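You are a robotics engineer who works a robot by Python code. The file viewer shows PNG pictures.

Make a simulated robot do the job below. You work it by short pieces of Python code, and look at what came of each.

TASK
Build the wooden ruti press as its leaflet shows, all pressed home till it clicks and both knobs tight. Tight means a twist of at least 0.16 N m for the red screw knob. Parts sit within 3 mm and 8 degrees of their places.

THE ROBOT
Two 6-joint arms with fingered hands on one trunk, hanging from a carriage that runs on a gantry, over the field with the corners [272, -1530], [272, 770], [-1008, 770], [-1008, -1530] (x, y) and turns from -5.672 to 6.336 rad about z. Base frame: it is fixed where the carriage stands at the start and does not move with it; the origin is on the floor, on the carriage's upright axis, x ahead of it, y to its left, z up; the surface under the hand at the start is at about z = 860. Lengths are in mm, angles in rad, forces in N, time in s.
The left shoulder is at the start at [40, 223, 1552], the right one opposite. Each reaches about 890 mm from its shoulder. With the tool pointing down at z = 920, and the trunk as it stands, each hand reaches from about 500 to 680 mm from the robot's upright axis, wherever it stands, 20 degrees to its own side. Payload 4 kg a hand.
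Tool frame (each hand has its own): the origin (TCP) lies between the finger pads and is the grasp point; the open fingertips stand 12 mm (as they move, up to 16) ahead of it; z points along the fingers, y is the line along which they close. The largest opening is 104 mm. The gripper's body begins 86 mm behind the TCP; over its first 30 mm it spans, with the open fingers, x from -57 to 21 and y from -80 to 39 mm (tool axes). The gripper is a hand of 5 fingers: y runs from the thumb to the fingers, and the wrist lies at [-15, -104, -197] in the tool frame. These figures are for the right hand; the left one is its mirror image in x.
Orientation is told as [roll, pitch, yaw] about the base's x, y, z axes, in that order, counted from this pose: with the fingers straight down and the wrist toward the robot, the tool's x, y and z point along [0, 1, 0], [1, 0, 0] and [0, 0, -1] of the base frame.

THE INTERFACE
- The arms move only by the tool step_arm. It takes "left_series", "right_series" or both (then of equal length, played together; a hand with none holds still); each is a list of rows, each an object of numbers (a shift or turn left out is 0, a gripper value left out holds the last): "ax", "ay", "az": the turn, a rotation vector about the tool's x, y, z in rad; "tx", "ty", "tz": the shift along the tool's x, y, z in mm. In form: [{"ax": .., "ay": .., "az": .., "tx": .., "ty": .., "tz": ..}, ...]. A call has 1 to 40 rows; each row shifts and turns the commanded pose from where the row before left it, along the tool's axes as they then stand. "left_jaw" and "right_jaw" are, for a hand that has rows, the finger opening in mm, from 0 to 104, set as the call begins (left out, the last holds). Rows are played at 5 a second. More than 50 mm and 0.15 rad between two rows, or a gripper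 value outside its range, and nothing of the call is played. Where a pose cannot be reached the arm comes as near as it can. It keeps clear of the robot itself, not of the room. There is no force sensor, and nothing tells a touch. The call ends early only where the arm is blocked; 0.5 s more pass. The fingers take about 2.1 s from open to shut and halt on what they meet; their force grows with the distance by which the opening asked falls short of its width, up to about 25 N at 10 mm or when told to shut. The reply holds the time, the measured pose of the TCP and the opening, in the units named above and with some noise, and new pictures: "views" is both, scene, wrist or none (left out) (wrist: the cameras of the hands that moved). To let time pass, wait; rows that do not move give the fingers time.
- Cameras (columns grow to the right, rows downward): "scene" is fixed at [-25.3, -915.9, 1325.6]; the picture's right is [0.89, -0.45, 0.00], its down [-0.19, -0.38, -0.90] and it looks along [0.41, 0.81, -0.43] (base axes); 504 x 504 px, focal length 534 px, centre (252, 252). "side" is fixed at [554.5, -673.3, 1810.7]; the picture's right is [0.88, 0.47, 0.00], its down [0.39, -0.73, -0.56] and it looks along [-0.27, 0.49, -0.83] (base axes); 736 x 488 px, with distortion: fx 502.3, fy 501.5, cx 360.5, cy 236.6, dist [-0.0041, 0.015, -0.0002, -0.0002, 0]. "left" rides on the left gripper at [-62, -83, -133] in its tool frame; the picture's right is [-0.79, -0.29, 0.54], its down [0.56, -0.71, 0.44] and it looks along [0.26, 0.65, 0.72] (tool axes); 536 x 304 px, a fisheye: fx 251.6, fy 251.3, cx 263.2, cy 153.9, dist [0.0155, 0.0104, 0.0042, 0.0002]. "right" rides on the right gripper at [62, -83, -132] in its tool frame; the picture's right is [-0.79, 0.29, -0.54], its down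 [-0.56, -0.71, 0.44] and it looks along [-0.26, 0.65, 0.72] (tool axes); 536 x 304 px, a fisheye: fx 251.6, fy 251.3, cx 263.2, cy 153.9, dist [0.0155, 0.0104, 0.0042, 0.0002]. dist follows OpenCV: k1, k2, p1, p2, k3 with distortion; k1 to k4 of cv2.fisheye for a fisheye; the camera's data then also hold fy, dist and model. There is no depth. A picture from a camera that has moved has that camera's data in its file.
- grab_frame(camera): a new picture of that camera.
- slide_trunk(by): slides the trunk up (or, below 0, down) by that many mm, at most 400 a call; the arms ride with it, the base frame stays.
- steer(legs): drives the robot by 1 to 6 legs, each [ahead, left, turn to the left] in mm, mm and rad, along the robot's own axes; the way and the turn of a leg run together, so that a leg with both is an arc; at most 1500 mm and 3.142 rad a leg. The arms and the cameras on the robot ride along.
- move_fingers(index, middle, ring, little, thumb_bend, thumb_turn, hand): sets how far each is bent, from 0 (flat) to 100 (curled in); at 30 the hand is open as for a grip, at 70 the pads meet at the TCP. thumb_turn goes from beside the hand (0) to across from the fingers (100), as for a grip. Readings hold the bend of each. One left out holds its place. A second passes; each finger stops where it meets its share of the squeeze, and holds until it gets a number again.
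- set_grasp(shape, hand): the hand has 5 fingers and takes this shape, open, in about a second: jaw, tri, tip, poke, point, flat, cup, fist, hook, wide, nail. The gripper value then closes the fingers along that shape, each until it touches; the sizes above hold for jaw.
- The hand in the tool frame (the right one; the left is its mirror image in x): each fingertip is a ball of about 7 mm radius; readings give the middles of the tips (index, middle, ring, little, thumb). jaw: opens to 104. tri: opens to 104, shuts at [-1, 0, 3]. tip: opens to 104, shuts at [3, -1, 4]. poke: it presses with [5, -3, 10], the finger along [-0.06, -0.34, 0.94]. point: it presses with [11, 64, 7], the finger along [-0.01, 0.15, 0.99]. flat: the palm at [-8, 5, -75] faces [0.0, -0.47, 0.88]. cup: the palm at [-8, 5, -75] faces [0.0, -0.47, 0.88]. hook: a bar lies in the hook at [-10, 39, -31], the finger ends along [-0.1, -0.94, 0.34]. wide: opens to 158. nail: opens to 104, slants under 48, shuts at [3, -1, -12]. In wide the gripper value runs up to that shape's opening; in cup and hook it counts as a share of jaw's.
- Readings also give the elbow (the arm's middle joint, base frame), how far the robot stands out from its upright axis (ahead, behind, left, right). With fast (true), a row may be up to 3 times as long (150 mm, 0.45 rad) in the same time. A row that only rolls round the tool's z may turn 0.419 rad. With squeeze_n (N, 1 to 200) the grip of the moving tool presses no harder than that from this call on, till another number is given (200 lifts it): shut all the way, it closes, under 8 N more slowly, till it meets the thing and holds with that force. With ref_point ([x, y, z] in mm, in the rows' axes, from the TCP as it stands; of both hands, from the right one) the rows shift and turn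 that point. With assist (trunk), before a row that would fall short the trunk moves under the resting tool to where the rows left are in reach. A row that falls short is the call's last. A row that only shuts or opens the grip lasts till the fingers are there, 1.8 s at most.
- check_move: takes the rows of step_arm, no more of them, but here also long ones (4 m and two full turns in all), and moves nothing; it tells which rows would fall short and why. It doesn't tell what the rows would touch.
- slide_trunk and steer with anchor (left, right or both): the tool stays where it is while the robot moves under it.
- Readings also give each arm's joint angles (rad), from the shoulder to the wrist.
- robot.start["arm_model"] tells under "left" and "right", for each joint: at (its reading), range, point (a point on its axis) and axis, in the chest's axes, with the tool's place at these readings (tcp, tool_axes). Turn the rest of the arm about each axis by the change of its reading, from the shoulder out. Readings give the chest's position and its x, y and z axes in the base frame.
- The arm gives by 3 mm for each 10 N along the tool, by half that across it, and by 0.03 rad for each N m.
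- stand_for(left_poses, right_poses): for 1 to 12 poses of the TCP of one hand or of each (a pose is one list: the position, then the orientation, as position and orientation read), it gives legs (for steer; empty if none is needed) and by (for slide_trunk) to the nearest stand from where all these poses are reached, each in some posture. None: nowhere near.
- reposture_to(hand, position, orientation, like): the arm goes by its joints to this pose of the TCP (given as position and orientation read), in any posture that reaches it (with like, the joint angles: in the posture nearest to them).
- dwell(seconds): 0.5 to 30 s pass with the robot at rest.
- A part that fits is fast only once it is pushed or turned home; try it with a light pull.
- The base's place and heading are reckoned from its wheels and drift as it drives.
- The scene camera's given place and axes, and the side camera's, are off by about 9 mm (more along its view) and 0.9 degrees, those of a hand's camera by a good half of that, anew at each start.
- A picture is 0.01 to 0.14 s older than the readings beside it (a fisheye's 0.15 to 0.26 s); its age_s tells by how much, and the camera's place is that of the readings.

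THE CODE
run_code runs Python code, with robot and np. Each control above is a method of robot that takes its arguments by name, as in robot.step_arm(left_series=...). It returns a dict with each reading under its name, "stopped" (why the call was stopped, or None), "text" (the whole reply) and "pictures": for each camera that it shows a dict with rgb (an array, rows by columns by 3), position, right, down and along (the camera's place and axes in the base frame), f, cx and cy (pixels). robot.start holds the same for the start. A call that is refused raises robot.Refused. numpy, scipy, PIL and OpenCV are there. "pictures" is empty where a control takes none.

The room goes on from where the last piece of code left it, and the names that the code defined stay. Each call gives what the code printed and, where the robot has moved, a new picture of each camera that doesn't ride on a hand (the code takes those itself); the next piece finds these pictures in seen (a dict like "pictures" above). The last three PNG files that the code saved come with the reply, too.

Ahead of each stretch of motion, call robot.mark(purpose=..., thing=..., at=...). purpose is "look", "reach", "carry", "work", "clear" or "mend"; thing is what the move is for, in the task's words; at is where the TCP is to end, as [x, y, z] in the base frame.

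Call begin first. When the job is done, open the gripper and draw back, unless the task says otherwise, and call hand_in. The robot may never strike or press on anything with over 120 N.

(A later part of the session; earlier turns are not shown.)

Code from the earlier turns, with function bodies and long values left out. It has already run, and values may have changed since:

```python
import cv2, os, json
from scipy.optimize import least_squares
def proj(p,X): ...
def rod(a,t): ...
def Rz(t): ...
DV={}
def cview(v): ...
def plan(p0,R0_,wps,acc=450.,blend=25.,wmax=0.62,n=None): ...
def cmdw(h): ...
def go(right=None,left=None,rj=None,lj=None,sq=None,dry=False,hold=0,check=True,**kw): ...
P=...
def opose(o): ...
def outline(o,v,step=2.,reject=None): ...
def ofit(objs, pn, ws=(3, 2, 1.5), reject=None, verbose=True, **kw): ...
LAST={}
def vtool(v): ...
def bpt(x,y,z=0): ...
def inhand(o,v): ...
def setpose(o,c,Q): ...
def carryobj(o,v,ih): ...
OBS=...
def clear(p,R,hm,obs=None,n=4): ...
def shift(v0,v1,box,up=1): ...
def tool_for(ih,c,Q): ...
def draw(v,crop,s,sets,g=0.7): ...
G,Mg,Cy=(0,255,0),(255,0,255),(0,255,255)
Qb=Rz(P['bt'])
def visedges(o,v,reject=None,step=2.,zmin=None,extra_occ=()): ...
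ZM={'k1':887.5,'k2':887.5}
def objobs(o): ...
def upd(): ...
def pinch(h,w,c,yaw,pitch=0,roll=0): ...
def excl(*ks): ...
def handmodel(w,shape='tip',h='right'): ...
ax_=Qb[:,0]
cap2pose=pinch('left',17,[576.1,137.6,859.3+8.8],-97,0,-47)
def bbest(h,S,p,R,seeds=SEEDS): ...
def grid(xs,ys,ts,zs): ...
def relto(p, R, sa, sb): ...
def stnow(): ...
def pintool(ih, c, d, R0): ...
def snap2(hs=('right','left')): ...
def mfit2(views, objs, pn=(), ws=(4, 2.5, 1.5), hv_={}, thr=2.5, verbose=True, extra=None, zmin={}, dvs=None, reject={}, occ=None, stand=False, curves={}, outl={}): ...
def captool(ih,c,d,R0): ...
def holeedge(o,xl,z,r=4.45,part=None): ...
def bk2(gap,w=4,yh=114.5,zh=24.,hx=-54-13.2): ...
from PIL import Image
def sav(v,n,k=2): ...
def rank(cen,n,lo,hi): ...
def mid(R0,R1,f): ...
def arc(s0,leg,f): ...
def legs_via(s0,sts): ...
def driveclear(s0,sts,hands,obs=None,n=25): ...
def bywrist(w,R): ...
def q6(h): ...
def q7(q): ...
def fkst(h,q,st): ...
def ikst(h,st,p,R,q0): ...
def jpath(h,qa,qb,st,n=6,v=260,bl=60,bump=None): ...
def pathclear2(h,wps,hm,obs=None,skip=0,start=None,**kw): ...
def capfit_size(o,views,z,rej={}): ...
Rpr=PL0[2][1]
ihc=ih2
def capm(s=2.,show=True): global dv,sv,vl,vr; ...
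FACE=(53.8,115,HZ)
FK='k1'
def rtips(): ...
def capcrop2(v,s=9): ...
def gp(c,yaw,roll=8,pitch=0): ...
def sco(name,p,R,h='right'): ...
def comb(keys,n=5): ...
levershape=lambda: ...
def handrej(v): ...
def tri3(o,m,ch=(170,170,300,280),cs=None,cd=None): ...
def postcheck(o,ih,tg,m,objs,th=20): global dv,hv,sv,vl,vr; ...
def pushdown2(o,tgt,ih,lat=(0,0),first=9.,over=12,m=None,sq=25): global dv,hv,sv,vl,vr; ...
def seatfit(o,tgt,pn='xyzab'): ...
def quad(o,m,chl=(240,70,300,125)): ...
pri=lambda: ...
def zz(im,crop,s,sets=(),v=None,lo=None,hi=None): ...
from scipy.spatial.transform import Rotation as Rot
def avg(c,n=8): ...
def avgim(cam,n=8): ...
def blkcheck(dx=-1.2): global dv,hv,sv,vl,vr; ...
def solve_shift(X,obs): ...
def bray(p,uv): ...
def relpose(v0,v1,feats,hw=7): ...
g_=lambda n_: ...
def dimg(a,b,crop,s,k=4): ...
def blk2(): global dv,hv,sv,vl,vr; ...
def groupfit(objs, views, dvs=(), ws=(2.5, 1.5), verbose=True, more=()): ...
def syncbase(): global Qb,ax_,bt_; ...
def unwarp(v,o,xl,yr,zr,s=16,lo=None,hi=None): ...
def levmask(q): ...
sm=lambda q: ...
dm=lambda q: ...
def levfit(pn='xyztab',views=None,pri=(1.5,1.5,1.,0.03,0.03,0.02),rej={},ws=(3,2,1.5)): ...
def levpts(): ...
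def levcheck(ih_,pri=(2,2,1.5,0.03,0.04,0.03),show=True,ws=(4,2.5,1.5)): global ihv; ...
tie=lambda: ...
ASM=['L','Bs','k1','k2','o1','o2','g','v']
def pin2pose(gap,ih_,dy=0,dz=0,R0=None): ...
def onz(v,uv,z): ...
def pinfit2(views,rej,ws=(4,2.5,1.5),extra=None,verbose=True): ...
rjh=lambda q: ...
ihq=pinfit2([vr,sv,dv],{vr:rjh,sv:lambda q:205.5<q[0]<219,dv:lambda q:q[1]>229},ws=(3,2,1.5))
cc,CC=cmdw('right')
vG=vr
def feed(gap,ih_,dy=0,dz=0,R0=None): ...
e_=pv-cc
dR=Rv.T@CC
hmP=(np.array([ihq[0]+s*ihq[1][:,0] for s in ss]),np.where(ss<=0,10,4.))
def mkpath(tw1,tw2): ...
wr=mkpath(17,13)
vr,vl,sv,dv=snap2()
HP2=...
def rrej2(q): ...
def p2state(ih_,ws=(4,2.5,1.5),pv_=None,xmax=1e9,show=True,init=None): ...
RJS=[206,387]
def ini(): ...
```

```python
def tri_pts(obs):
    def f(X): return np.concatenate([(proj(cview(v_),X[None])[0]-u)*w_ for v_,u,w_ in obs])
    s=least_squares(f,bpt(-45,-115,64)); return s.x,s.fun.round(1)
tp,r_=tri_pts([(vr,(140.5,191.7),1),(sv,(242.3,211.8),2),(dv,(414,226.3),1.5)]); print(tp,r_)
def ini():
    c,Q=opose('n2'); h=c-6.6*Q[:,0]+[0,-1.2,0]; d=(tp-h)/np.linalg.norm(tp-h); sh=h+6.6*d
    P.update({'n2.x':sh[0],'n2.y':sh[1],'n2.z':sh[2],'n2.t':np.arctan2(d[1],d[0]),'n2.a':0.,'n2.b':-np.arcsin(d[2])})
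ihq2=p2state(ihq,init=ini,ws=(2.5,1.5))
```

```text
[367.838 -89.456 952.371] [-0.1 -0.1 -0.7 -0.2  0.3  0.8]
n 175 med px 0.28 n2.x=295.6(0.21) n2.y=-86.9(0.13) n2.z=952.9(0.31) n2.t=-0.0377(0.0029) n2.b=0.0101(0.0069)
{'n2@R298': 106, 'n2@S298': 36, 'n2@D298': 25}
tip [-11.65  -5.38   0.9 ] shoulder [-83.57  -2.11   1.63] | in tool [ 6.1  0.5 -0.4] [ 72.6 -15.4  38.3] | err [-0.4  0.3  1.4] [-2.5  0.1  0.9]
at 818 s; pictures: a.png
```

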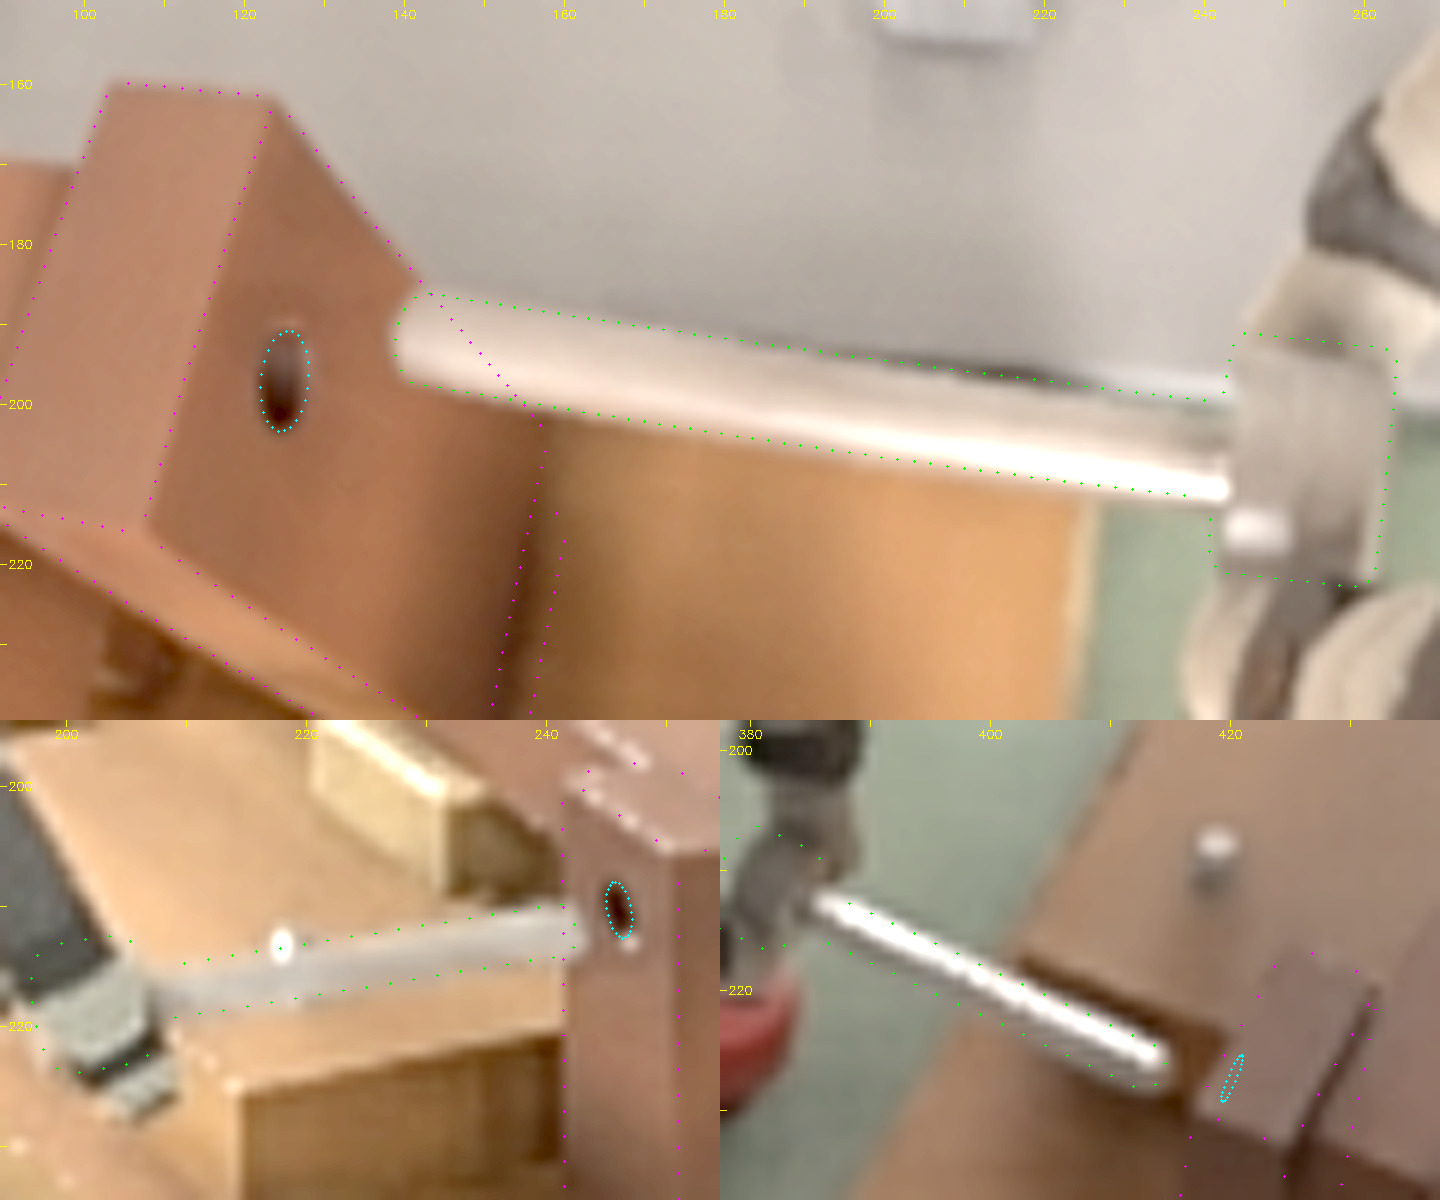

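```python
def pinmove(gap,ih_,dy=0,dz=0,vel=14,via=None):
    pv,Rv=vtool(vr); cc,CC=cmdw('right'); e_=pv-cc; dR=Rv.T@CC; W_=[]
    for g_,v_ in ([] if via is None else via)+[(gap,vel)]:
        T_,R_=pintool(ih_,bpt(-31-g_-P['nL2'],-115+dy,64+dz),ax_,Rv); W_.append((T_-e_,R_@dR,v_,2))
    return go(right=W_)
pinmove(3.0,ihq2)
vr,vl,sv,dv=snap2(); RJS=[210,391]; ihq3=p2state(ihq2,ws=(2.5,1.5))
```

```text
r t=818.8 pos [294.8 -83.6 947.5] err [ 1.7 -0.6  0.7] roterr [ 0.09  0.16 -0.3 ] w 13.9 chest 1580
n 166 med px 0.33 n2.x=303.9(0.2) n2.y=-85.0(0.14) n2.z=949.6(0.31) n2.t=0.000869(0.0031) n2.b=-0.0217(0.0067)
{'n2@R299': 97, 'n2@S299': 36, 'n2@D299': 25}
tip [-3.23 -0.75 -0.09] shoulder [-75.21  -0.25  -1.65] | in tool [5.1 0.5 0. ] [ 72.5 -15.5  37.1] | err [ 0.  -0.2  0.4] [-1.4 -0.7  0.2]
at 819 s; pictures: scene, side, a.png
```

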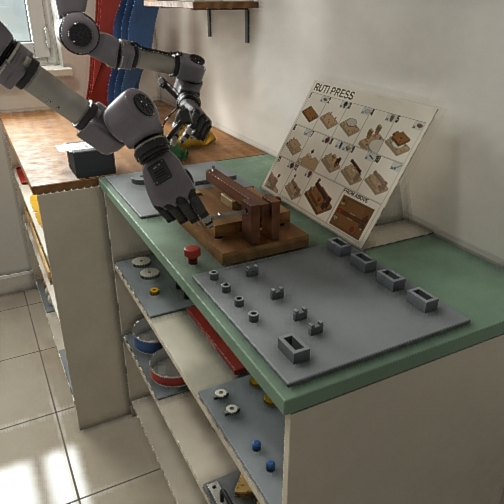

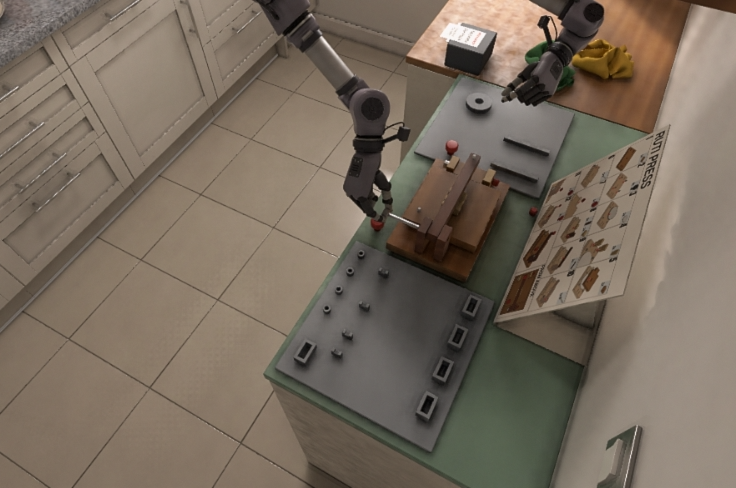

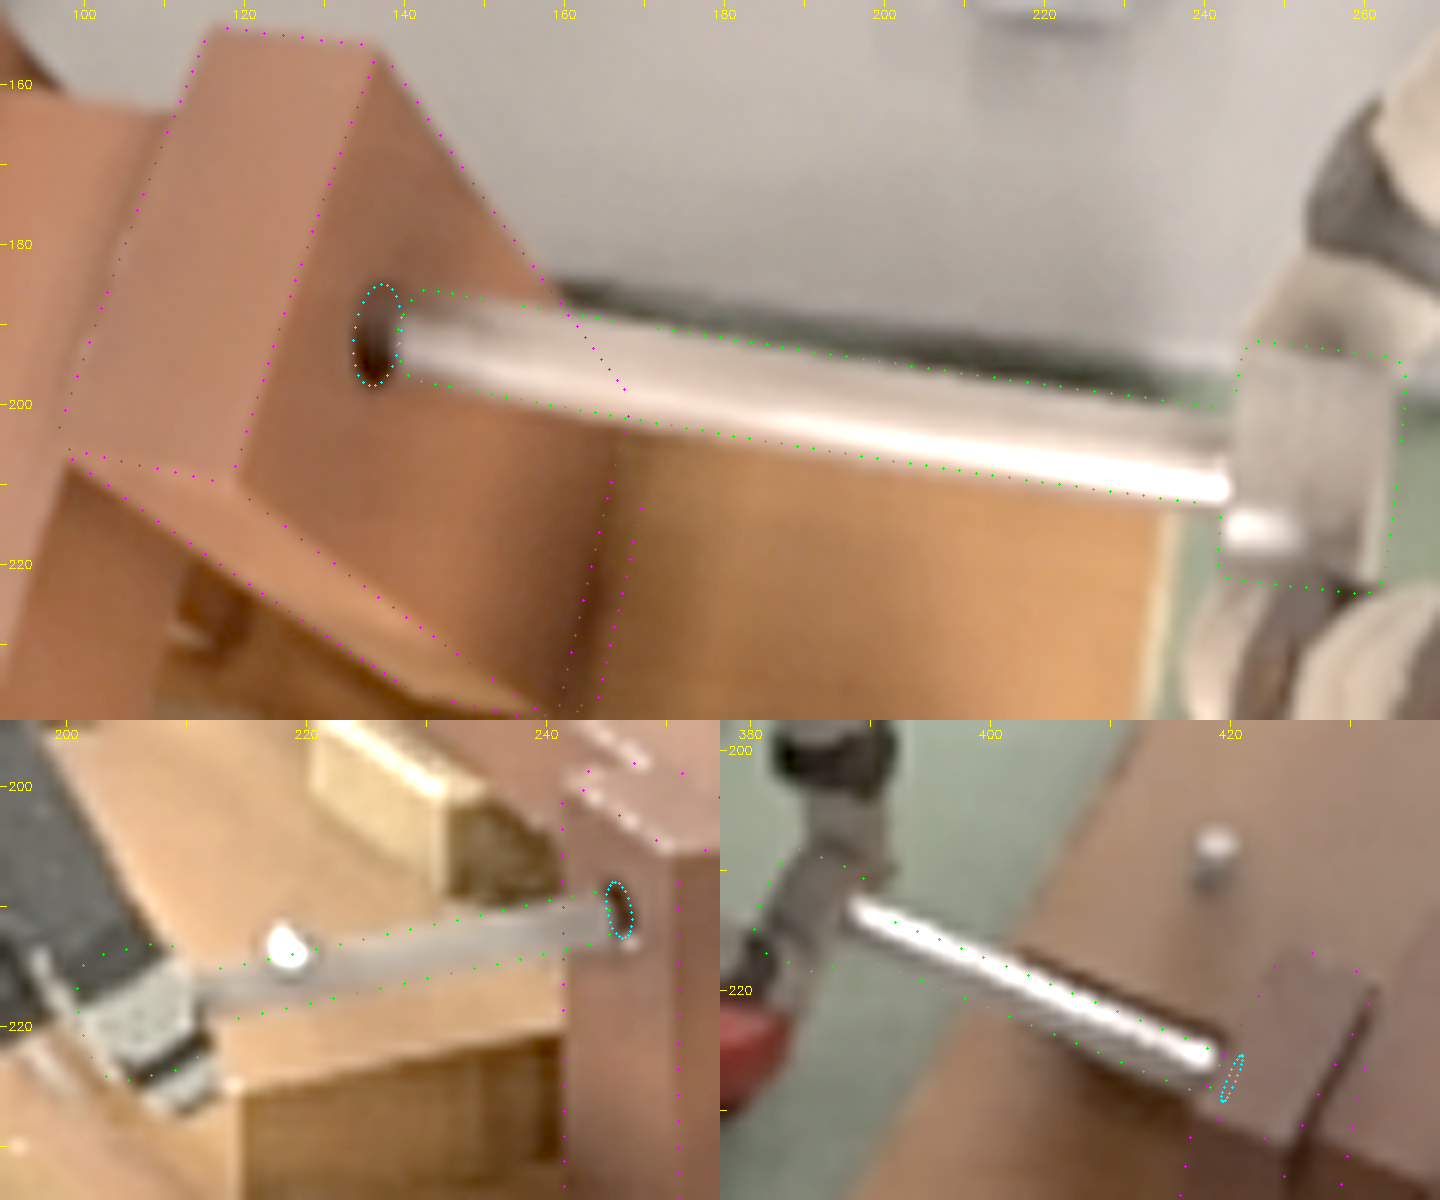

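```python
cc,CC=cmdw('right'); v0=(vr,vl,sv,dv); robot.mark(purpose='work',thing='short pin',at=[float(x) for x in cc+74*ax_])
go(right=[(cc+Qb@[1.5,0.6,0.5],CC,6,0.5),(cc+Qb@[12,0.6,0.6],CC,10)])
vr,vl,sv,dv=snap2(); RJS=[215,395]; print('in-hand',shift(v0[0],vr,(170,188,200,210)),shift(v0[0],vr,(232,198,266,222)),'post',shift(v0[2],sv,(250,196,282,240)))
rj0=rrej2
def p2quick(ih_):
    carryobj('n2',vr,ih_)
    def rr(q):
        if rrej2(q): return True
        U=proj(cview(vr),opose('n2')[0]+np.linspace(-13,72,30)[:,None]*opose('n2')[1][:,0]); return np.min(np.hypot(*(U-q).T))<9
    mfit2([vr],ASM,[],ws=(4,2.5,1.5),hv_={'right':vr,'left':vl},zmin=ZM,reject={vr:rr},verbose=False); carryobj('n2',vr,ih_)
    c,Q=opose('n2'); loc=lambda X:((X-bpt(-31,-115,64))@Qb).round(2); print('rigid tip',loc(c+72*Q[:,0]),'shoulder',loc(c),'err',(vtool(vr)[0]-cmdw('right')[0]).round(1))
    S_=lambda v_:[(outline('n2',v_)()[0],G),(holeedge('o1',-8.9,64)()[0],Cy),(visedges('o1',v_)()[0],Mg),(visedges('v',v_,extra_occ=['o1','o2'])()[0],Cy)]
    a=draw(vr,(100,135,280,225),8,S_(vr),g=0.6); b=draw(sv,(215,190,285,230),10,S_(sv)); d_=draw(dv,(390,205,464,245),10,S_(dv))
    Image.fromarray(np.vstack([a,np.hstack([b,d_])])).save('a.png')
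p2quick(ihq3)
```

```text
r t=820.4 pos [306.4 -82.4 946.5] err [ 1.3 -0.1 -0.9] roterr [ 0.09  0.16 -0.3 ] w 13.9 chest 1580
in-hand [-0.76  0.84  0.87  9.94] [ 0.83  0.37  0.82 10.39] post [ 0.02  0.02  1.   -0.06]
rigid tip [ 6.87 -0.73 -0.87] shoulder [-65.11  -0.13  -2.56] err [-1.9 -0.6 -1.1]
at 820 s; pictures: scene, side, a.png
```

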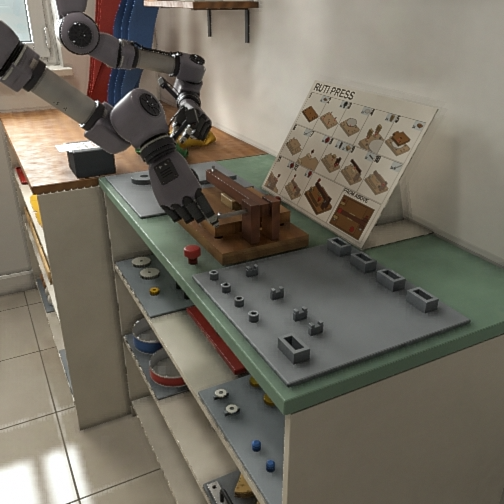

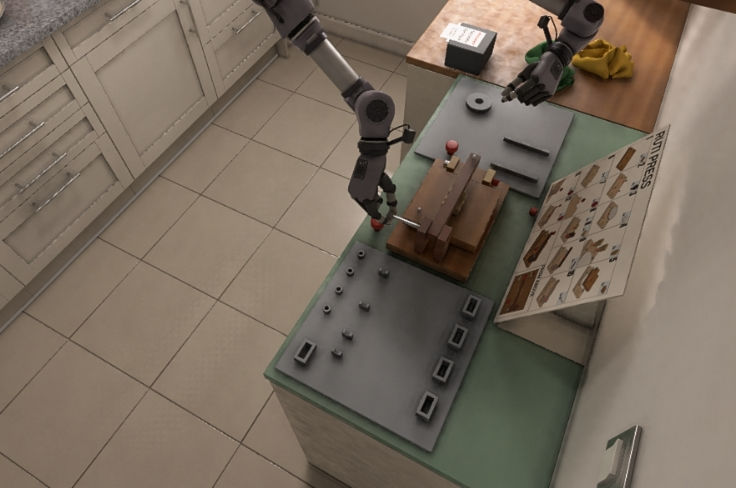

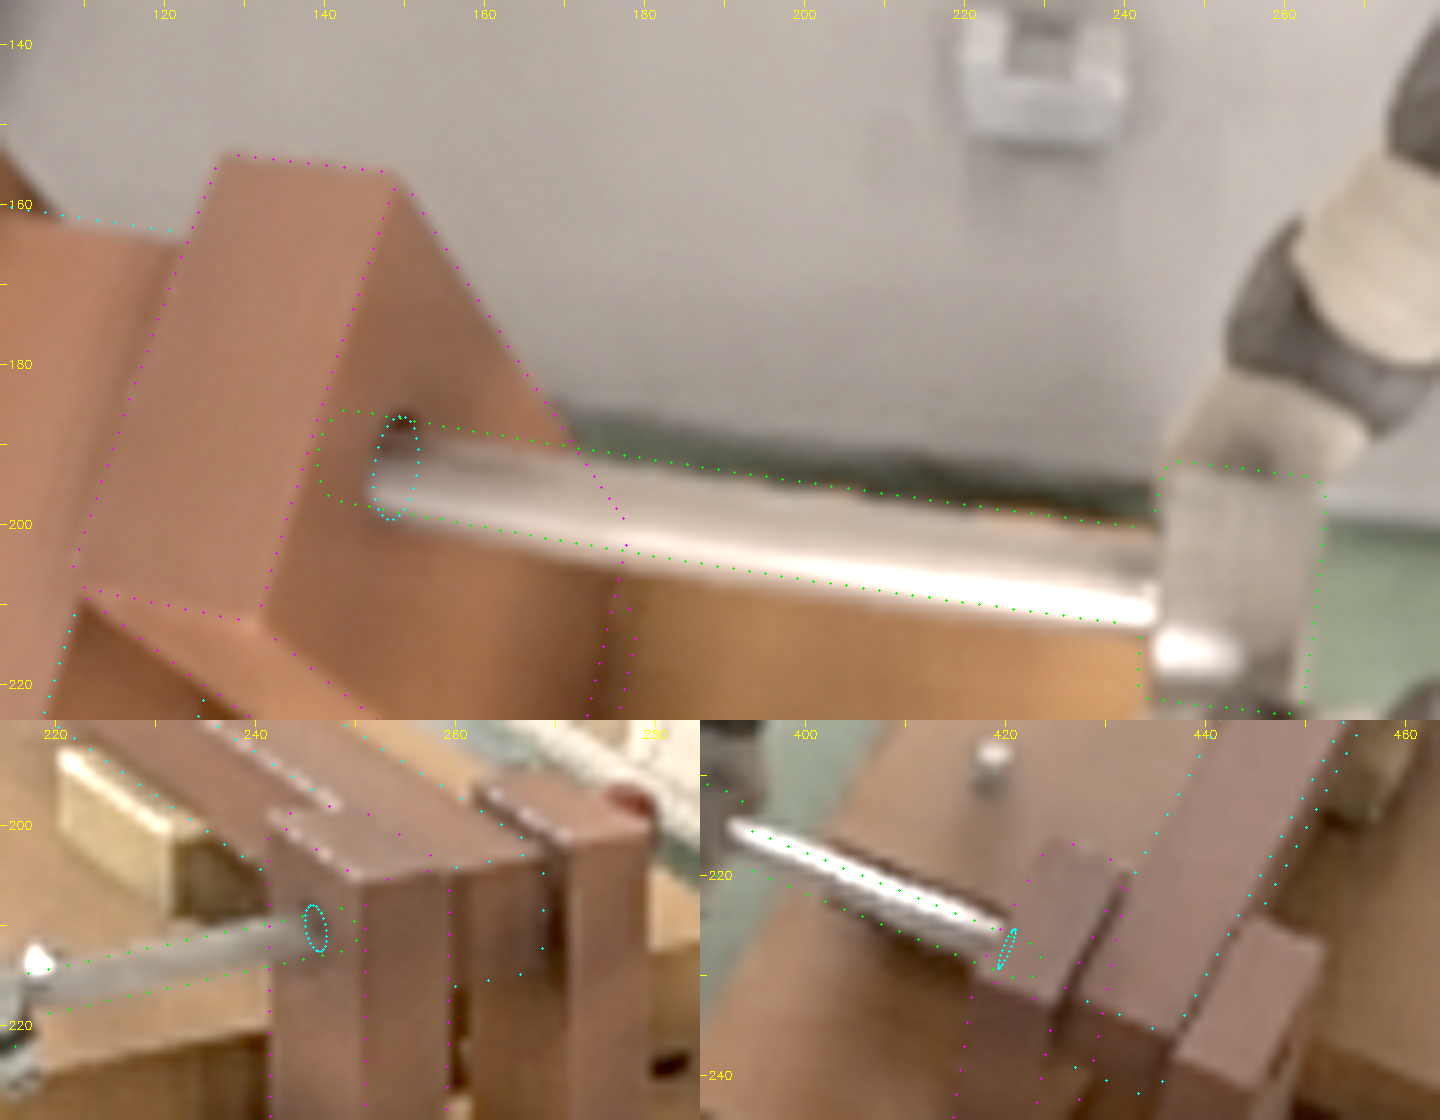

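```python
cc,CC=cmdw('right'); v0=(vr,vl,sv,dv)
go(right=[(cc+Qb@[6,0.2,1.8],CC,10,2),(cc+Qb@[20,0.2,2.0],CC,12)])
vr,vl,sv,dv=snap2(); print('in-hand',shift(v0[0],vr,(190,190,215,212)),shift(v0[0],vr,(232,198,266,222)),'post',shift(v0[2],sv,(250,206,282,240)),'lever far end',shift(v0[3],dv,(458,152,484,185)),'near',shift(v0[3],dv,(426,228,440,240)))
p2quick(ihq3)
```

```text
r t=822.7 pos [326.7 -82.3 947.8] err [ 1.6 -0.3 -1.6] roterr [0.03 0.17 0.1 ] w 13.9 chest 1580
in-hand [ 0.72 -0.05  1.17 -1.44] [-0.   -0.06  1.03  1.83] post [0.05 0.04 1.   0.09] lever far end [-0.04 -0.04  0.99  0.64] near [-0.02  0.04  0.99  0.31]
rigid tip [27.54 -0.16  1.66] shoulder [-44.44  -0.26  -0.32] err [-1.2 -1.1 -0.9]
at 823 s; pictures: scene, side, a.png
```

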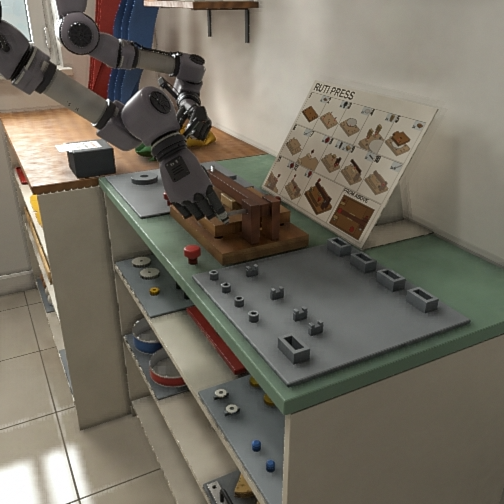

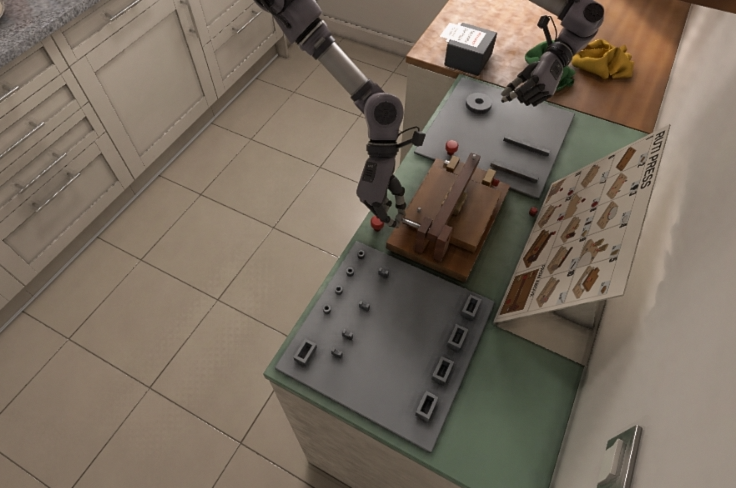

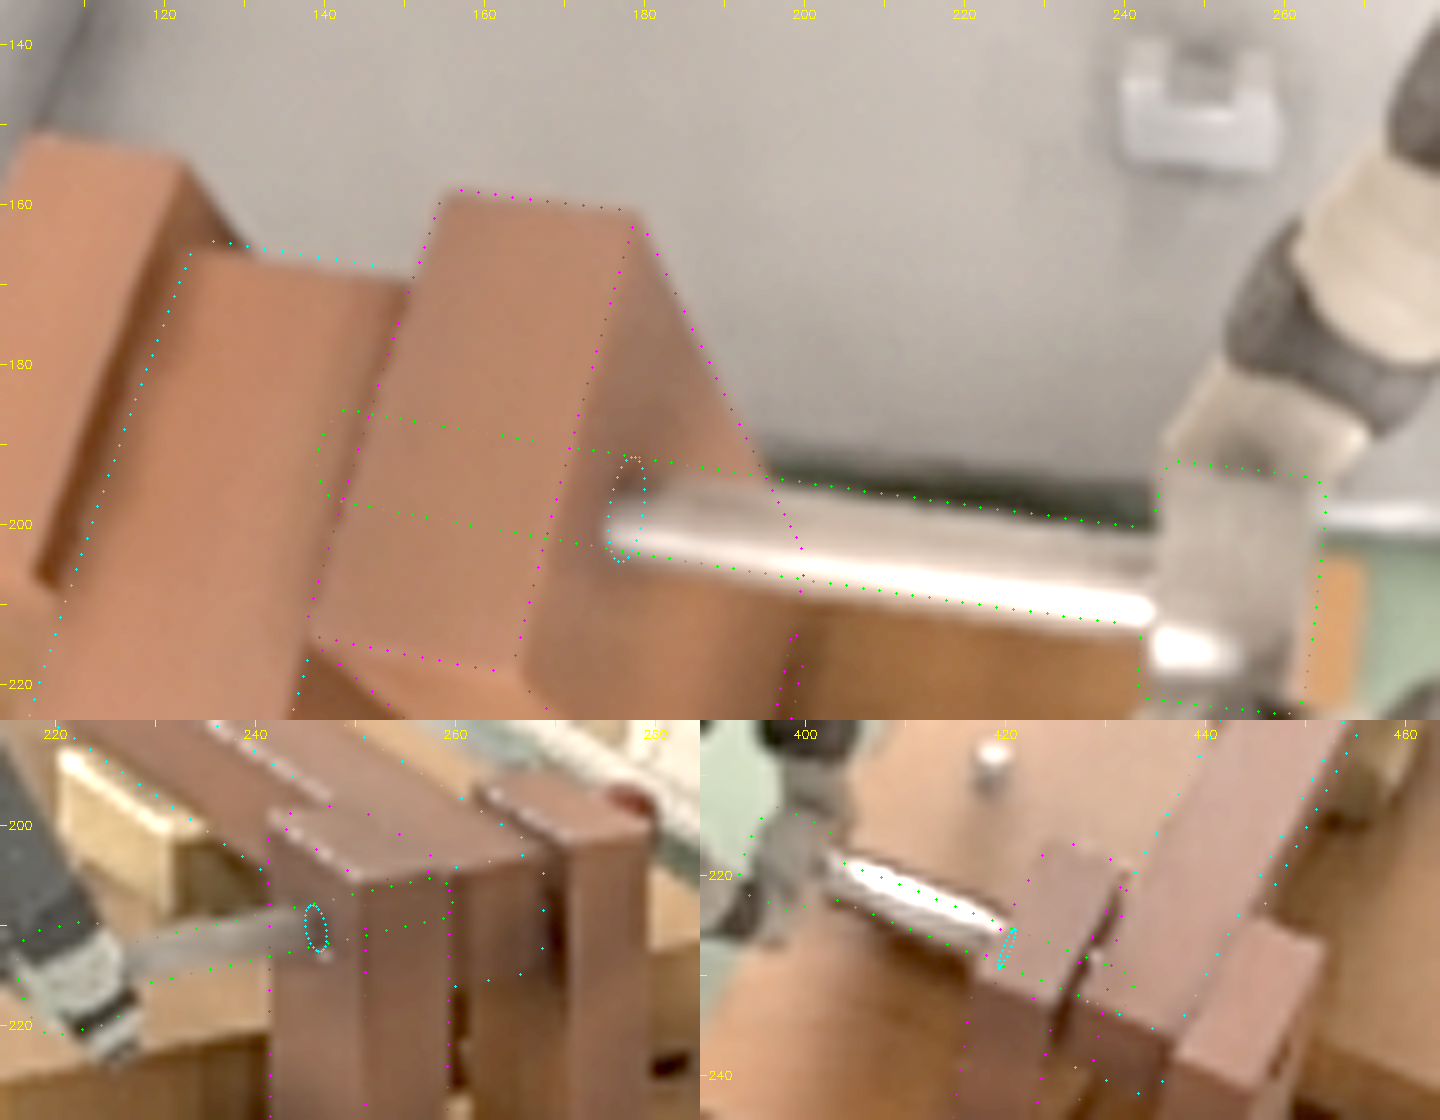

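```python
cc,CC=cmdw('right'); v0=(vr,vl,sv,dv)
go(right=[(cc+Qb@[13,0.1,0],CC,20,2),(cc+Qb@[24,0.2,0],CC,11)])
vr,vl,sv,dv=snap2(); print('in-hand',shift(v0[0],vr,(232,198,266,222)),'post',shift(v0[2],sv,(250,206,282,240)),'lever far end',shift(v0[3],dv,(458,152,484,185)),'near',shift(v0[3],dv,(426,228,440,240)))
p2quick(ihq3)
```

```text
r t=825.0 pos [350.8 -82.1 948.1] err [ 1.7 -0.5 -1.3] roterr [0.03 0.17 0.1 ] w 13.9 chest 1580
in-hand [-0.5  -0.9   1.04  3.74] post [ 0.02  0.03  1.03 -0.12] lever far end [ 0.03  0.03  1.   -0.13] near [0.07 0.03 0.98 1.52]
rigid tip [52.09  0.6   1.63] shoulder [-19.88   0.47  -0.37] err [-0.7 -0.5 -1. ]
at 825 s; pictures: scene, side, a.png
```

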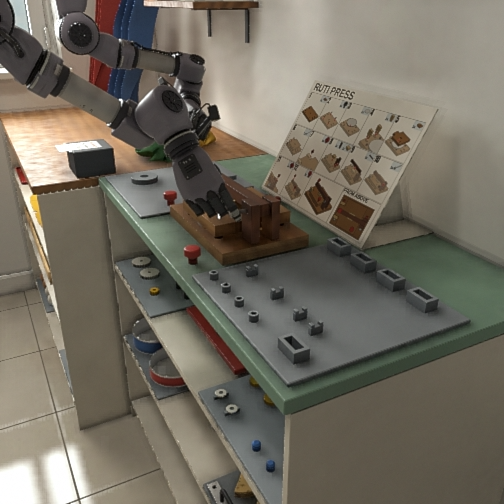

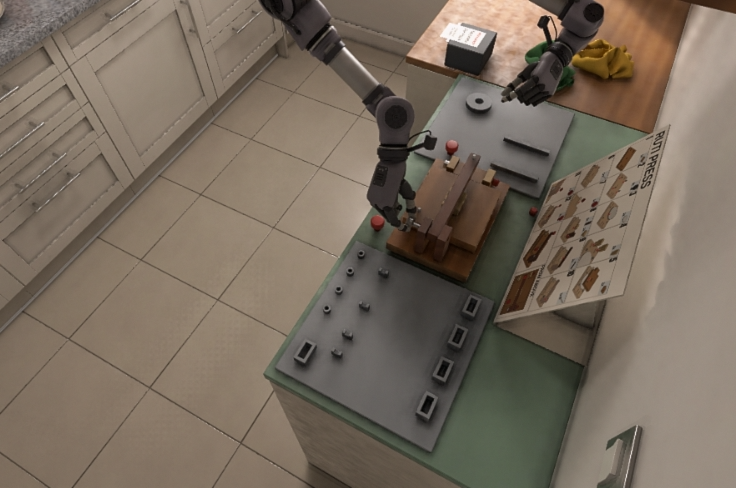

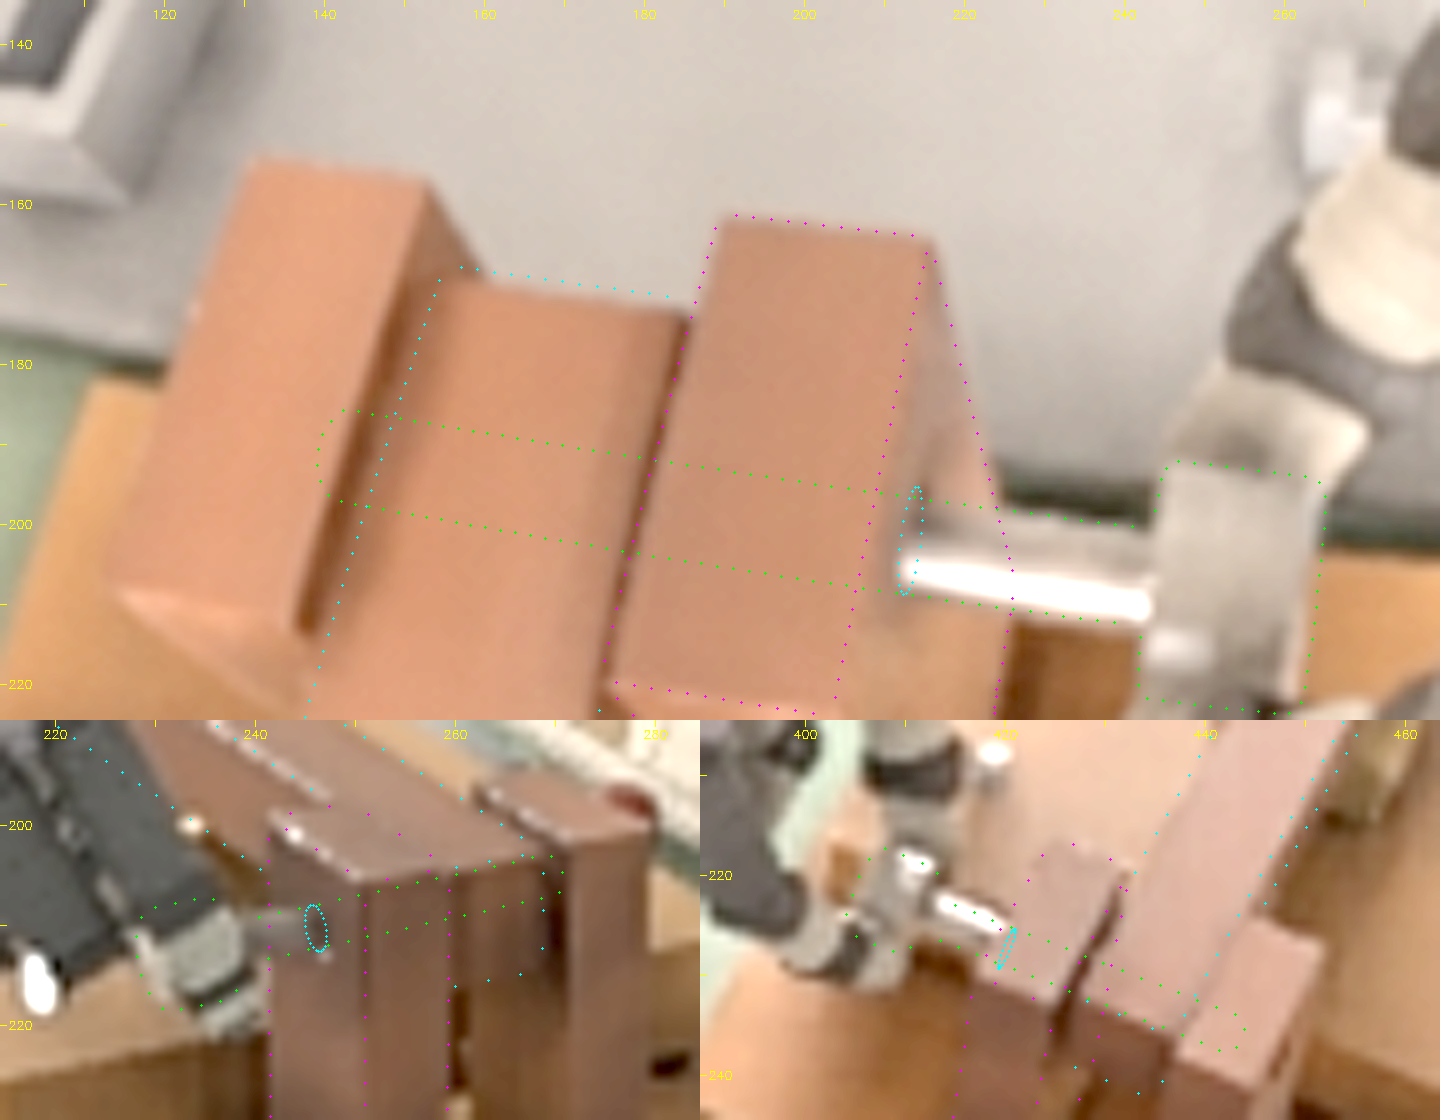

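```python
cc,CC=cmdw('right'); v0=(vr,vl,sv,dv)
go(right=[(cc+Qb@[16.5,-0.3,0],CC,18)])
vr,vl,sv,dv=snap2(); print('post',shift(v0[2],sv,(255,206,282,240)),'lever far end',shift(v0[3],dv,(458,152,484,185)))
p2quick(ihq3)
print(cap2pose,Rpr,FACE,FK)
```

```text
r t=826.2 pos [366.4 -82.7 950.2] err [ 0.8 -0.9  0.8] roterr [0.03 0.17 0.1 ] w 13.9 chest 1580
post [0.04 0.04 0.96 0.46] lever far end [ 0.01 -0.01  1.   -0.02]
rigid tip [69.35  0.06  1.8 ] shoulder [-2.65  0.17  1.41] err [ 0.  -0.5  1. ]
(array([575.048, 138.353, 873.693]), array([[ 0.691,  0.001,  0.723],
       [ 0.118, -0.987, -0.11 ],
       [ 0.713,  0.161, -0.682]])) [[ 0.723  0.234 -0.65 ]
 [ 0.007 -0.943 -0.331]
 [-0.691  0.235 -0.684]] (53.8, 115, 20.0) k1
at 826 s; pictures: scene, side, a.png
```

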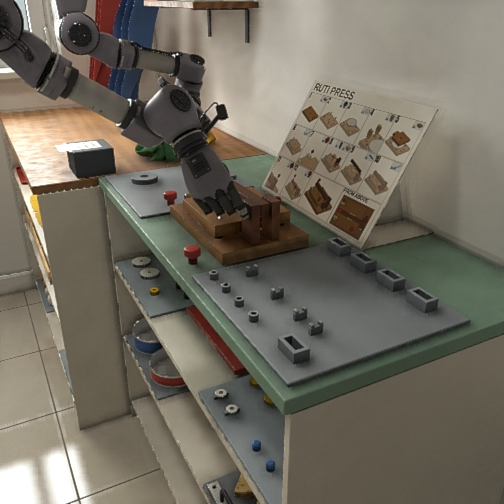

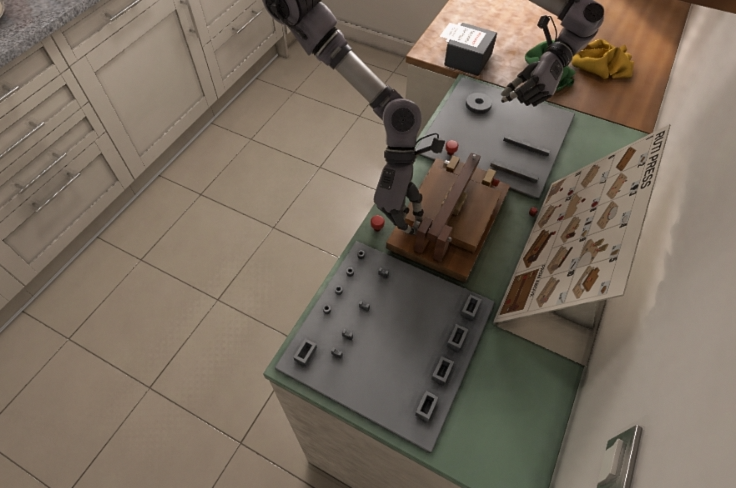

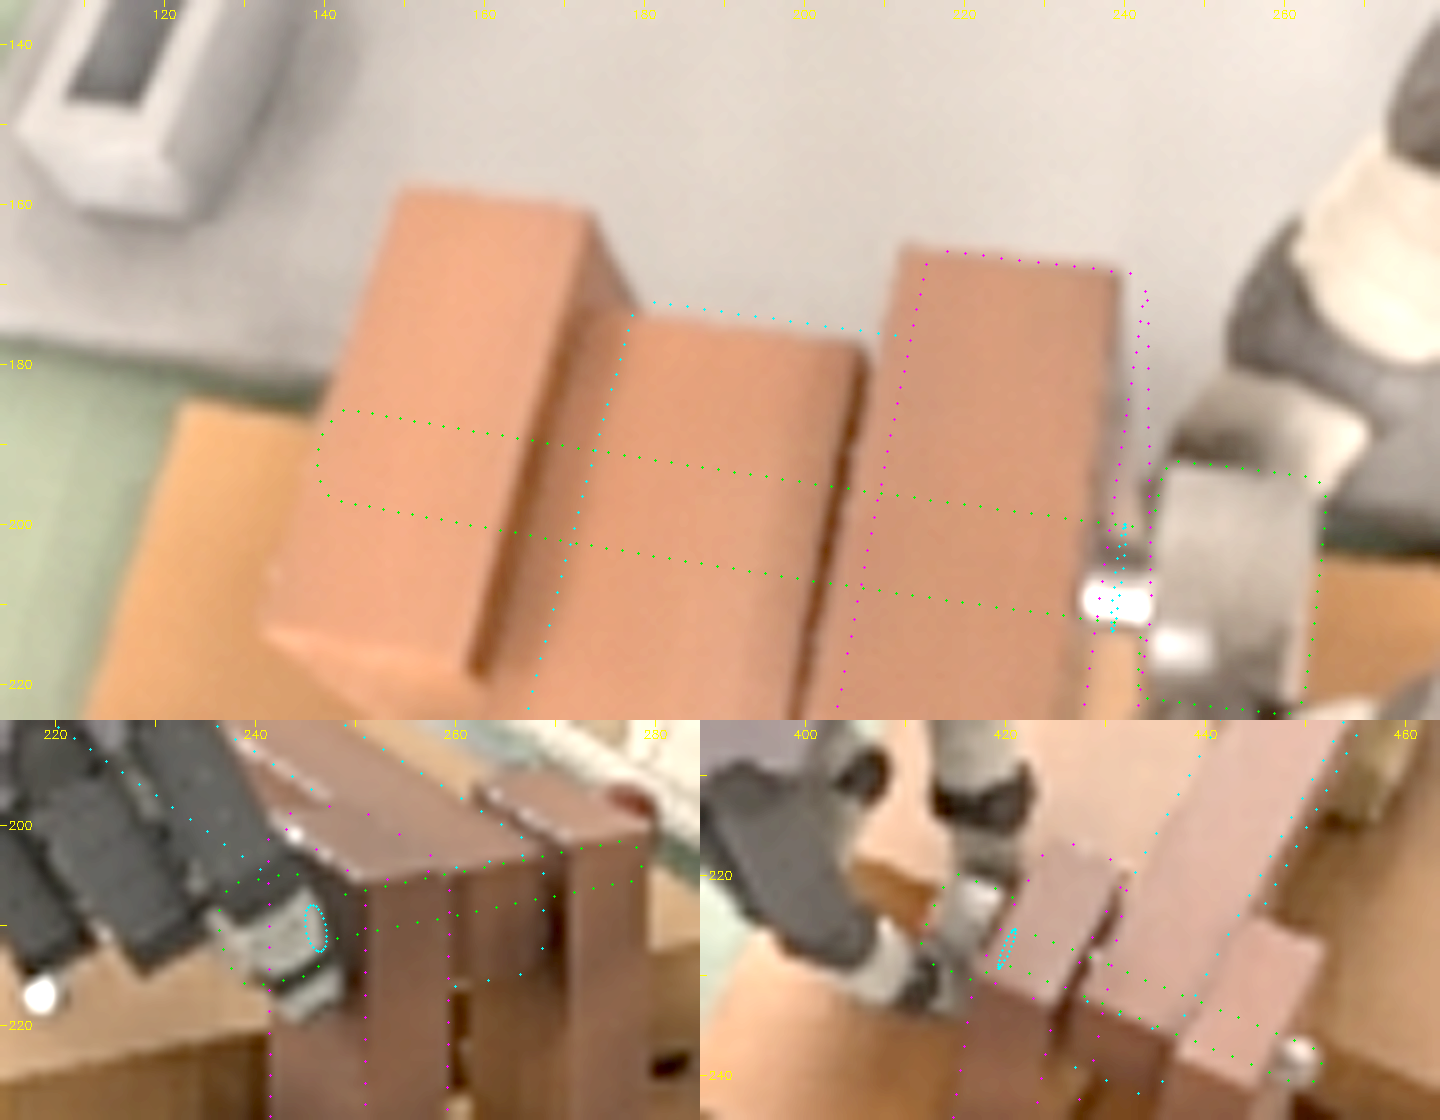

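```python
setpose('n2',bpt(-31-4,-115,64),Qb); upd(); OBS['lever']=objobs('v')
FACE=(30.8,-115,64); FK='o2'
print(ihc[0]+8.8*ihc[1][:,2],ihc[1][:,2],opose('c1')[0])
ck=pinch('left',17,opose('c1')[0]+[0,0,9],-97,0,-47); print(ck[0],np.degrees(Rot.from_matrix(ck[1]@cap2pose[1].T).as_rotvec()))
cT=lambda s,R0=Rpr:captool(ihc,bpt(*FACE)+s*ax_,ax_,R0)
bkS=lambda gap,w=4:bk2(gap,w,yh=-115.5,zh=68.,hx=-31-13.2)
hm14=handmodel(14,'tip','left')
print('left clear',clear(*cT(1),hm14),clear(*cT(1),handmodel(26,'tip','left'))); print('right clear',clear(*bkS(0),handmodel(4,'tri'),n=5))
S_=grid(np.arange(150,271,20),np.arange(-220,61,20),np.arange(-0.65,0.36,0.1),[1530,1555,1580,1605]); D_={}
for nm,h,ps in [('pick','left',ck),('pickup','left',(ck[0]+[0,0,45],ck[1])),('c15','left',cT(16)),('c0','left',cT(-8)),('bk','right',bkS(-8)),('bkh','right',(bkS(0)[0]+[-30,0,25],bkS(0)[1]))]:
    D_[nm]=bbest(h,S_,*ps)
t=np.min([v[0] for v in D_.values()],0)
for i in np.argsort(-t)[:10]: print(S_[i].round(2),t[i].round(2),{k:round(float(v[0][i]),2) for k,v in D_.items()})
print(stnow())
```

```text
[-3.282 -0.508  3.434] [ 0.734  0.137 -0.665] [575.3 139.3 859.3]
[574.248 140.053 873.893] [0. 0. 0.]
left clear {'o2': 1.3, 'pin2': 3.5, 'lever': 21.6, 'lid': 24.0} {'o2': 1.0, 'pin2': 9.1, 'lid': 19.9, 'lever': 21.0}
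right clear {'pin2': -4.9, 'o1': 12.8, 'lever': 30.8, 'lid': 30.9, 'stud2': 42.8}
[ 150.     20.     -0.45 1555.  ] 0.13 {'pick': 0.15, 'pickup': 0.13, 'c15': 0.17, 'c0': 0.15, 'bk': 0.15, 'bkh': 0.19}
[ 150.     20.     -0.45 1530.  ] 0.12 {'pick': 0.15, 'pickup': 0.12, 'c15': 0.17, 'c0': 0.14, 'bk': 0.14, 'bkh': 0.19}
[ 170.    -20.     -0.35 1555.  ] 0.12 {'pick': 0.15, 'pickup': 0.19, 'c15': 0.15, 'c0': 0.13, 'bk': 0.12, 'bkh': 0.15}
[ 170.     20.     -0.45 1530.  ] 0.11 {'pick': 0.15, 'pickup': 0.11, 'c15': 0.15, 'c0': 0.12, 'bk': 0.16, 'bkh': 0.22}
[ 170.     20.     -0.45 1555.  ] 0.11 {'pick': 0.11, 'pickup': 0.13, 'c15': 0.15, 'c0': 0.12, 'bk': 0.17, 'bkh': 0.22}
[ 190.    -20.     -0.35 1555.  ] 0.11 {'pick': 0.11, 'pickup': 0.19, 'c15': 0.13, 'c0': 0.11, 'bk': 0.14, 'bkh': 0.17}
[ 150.     40.     -0.45 1555.  ] 0.11 {'pick': 0.17, 'pickup': 0.14, 'c15': 0.13, 'c0': 0.11, 'bk': 0.19, 'bkh': 0.24}
[ 170.    -20.     -0.35 1530.  ] 0.11 {'pick': 0.21, 'pickup': 0.18, 'c15': 0.15, 'c0': 0.12, 'bk': 0.11, 'bkh': 0.14}
[ 150.      0.     -0.35 1555.  ] 0.11 {'pick': 0.22, 'pickup': 0.21, 'c15': 0.13, 'c0': 0.11, 'bk': 0.15, 'bkh': 0.19}
[ 190.    -20.     -0.35 1530.  ] 0.1 {'pick': 0.21, 'pickup': 0.17, 'c15': 0.13, 'c0': 0.1, 'bk': 0.13, 'bkh': 0.17}
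(np.float64(161.48303531862976), np.float64(272.57985550299), np.float64(-0.043864620283360536), np.float64(1580.0))
at 826 s; pictures: none, as the robot has not moved
```

```python
t2=t.copy(); t2[S_[:,3]!=1580]=-9
for i in np.argsort(-t2)[:5]: print(S_[i].round(2),t2[i].round(2),{k:round(float(v[0][i]),2) for k,v in D_.items()})
i=np.argmax(t2); print({k:v[1][i].round(2).tolist() for k,v in D_.items()}); print(q6('right'),q6('left'),cmdw('left'))
```

```text
[ 150.    -40.     -0.25 1580.  ] 0.09 {'pick': 0.09, 'pickup': 0.3, 'c15': 0.13, 'c0': 0.11, 'bk': 0.11, 'bkh': 0.13}
[ 150.     20.     -0.35 1580.  ] 0.08 {'pick': 0.11, 'pickup': 0.22, 'c15': 0.1, 'c0': 0.08, 'bk': 0.21, 'bkh': 0.25}
[ 150.    -20.     -0.25 1580.  ] 0.08 {'pick': 0.12, 'pickup': 0.29, 'c15': 0.09, 'c0': 0.08, 'bk': 0.16, 'bkh': 0.18}
[ 170.    -40.     -0.25 1580.  ] 0.08 {'pick': 0.08, 'pickup': 0.29, 'c15': 0.11, 'c0': 0.1, 'bk': 0.12, 'bkh': 0.14}
[ 150.    -60.     -0.15 1580.  ] 0.08 {'pick': 0.11, 'pickup': 0.33, 'c15': 0.1, 'c0': 0.08, 'bk': 0.1, 'bkh': 0.11}
{'pick': [-0.19, 0.31, 1.13, 1.93, -0.67, -2.89], 'pickup': [-0.31, 0.33, 1.43, 1.74, -0.6, -2.62], 'c15': [0.25, -0.06, 0.91, 1.03, -1.59, -1.19], 'c0': [0.16, -0.08, 1.03, 1.01, -1.6, -1.16], 'bk': [-0.46, -0.08, 1.54, 1.47, -1.18, -2.37], 'bkh': [-0.59, -0.06, 1.7, 1.47, -1.19, -2.35]}
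[-0.635 -0.04   1.632 -0.859 -0.824  2.452] [-0.049  0.056  1.388  1.164 -1.717 -1.014] (array([411.809, 352.688, 981.782]), array([[ 0.698,  0.361, -0.618],
       [ 0.101, -0.904, -0.415],
       [-0.709,  0.227, -0.668]]))
at 826 s; pictures: none, as the robot has not moved
```

```python
st0=stnow(); stC=(150,-12,-0.28,1580)
cR,CR=cmdw('right'); cL,CL=cmdw('left')
wr0=[(cR-12*ax_+[0,0,2],CR,40,6),(cR+[-45,0,70],CR,120)]
hovL=(ck[0]+[-45,-20,165],mid(CL,ck[1],0.0)); 
Lafter=(ck[0]+[-60,-10,170],ck[1]); Lpre=relto(*Lafter,st0,stC); print('left before drive',Lpre[0].round(),bbest('left',np.array([st0]),*Lpre))
hmL=handmodel(27,'tip','left')
print(pathclear2('left',[(*Lpre,150)],hmL),pathclear2('right',wr0,handmodel(28,'tip'),obs=excl('pin2')))
print(driveclear(st0,[stC],{'left':(*Lpre,hmL),'right':(*wr0[-1][:2],handmodel(104,'tri'))}))
Raft=relto(*wr0[-1][:2],stC,st0); qa,_=ikst('right',stC,*Raft,q6('right')); bpre=(bkS(0)[0]+[-28,-4,22],bkS(0)[1]); qb=bbest('right',np.array([stC],float),*bpre)[1][0]; print(Raft[0].round(),qa.round(2),qb.round(2))
jp=jpath('right',qa,qb,stC,n=8); print([p_[0].round().tolist() for p_ in jp]); print(pathclear2('right',jp,handmodel(40,'tri'),start=Raft))
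```

```text
left before drive [ 460. -233. 1044.] (array([-99.]), array([[0., 0., 0., 0., 0., 0.]]))
{'lever': (23.9, 29), 'o2': (44.3, 56), 'pin2': (57.8, 58), 'g': (58.0, 40), 'o1': (61.7, 51)} {'o1': (0.1, 0), 'lever': (17.4, 0), 'lid': (23.4, 0), 'stud2': (29.5, 18), 'o2': (43.3, 0)}
({'left': {'o1': (96.0, 273), 'pin2': (99.9, 273), 'lever': (105.8, 273), 'o2': (116.0, 273)}, 'right': {'pin2': (66.1, 225), 'o1': (69.5, 249), 'lever': (80.1, 273), 'stud2': (85.3, 273)}}, 165)
[ 344.  245. 1019.] [-1.1  -0.38  1.27 -2.84 -0.72  2.98] [-0.55  0.01  1.67  1.53 -1.21 -2.33]
[[91.0, -165.0, 934.0], [46.0, -239.0, 925.0], [3.0, -263.0, 908.0], [-12.0, -246.0, 885.0], [15.0, -207.0, 864.0], [87.0, -159.0, 856.0], [196.0, -115.0, 885.0], [319.0, -93.0, 971.0]]
{'knobA': (11.5, 68), 'table': (23.9, 65), 'pin2': (31.5, 78), 'mat': (36.3, 70), 'rounds': (38.8, 64)}
at 826 s; pictures: none, as the robot has not moved
```

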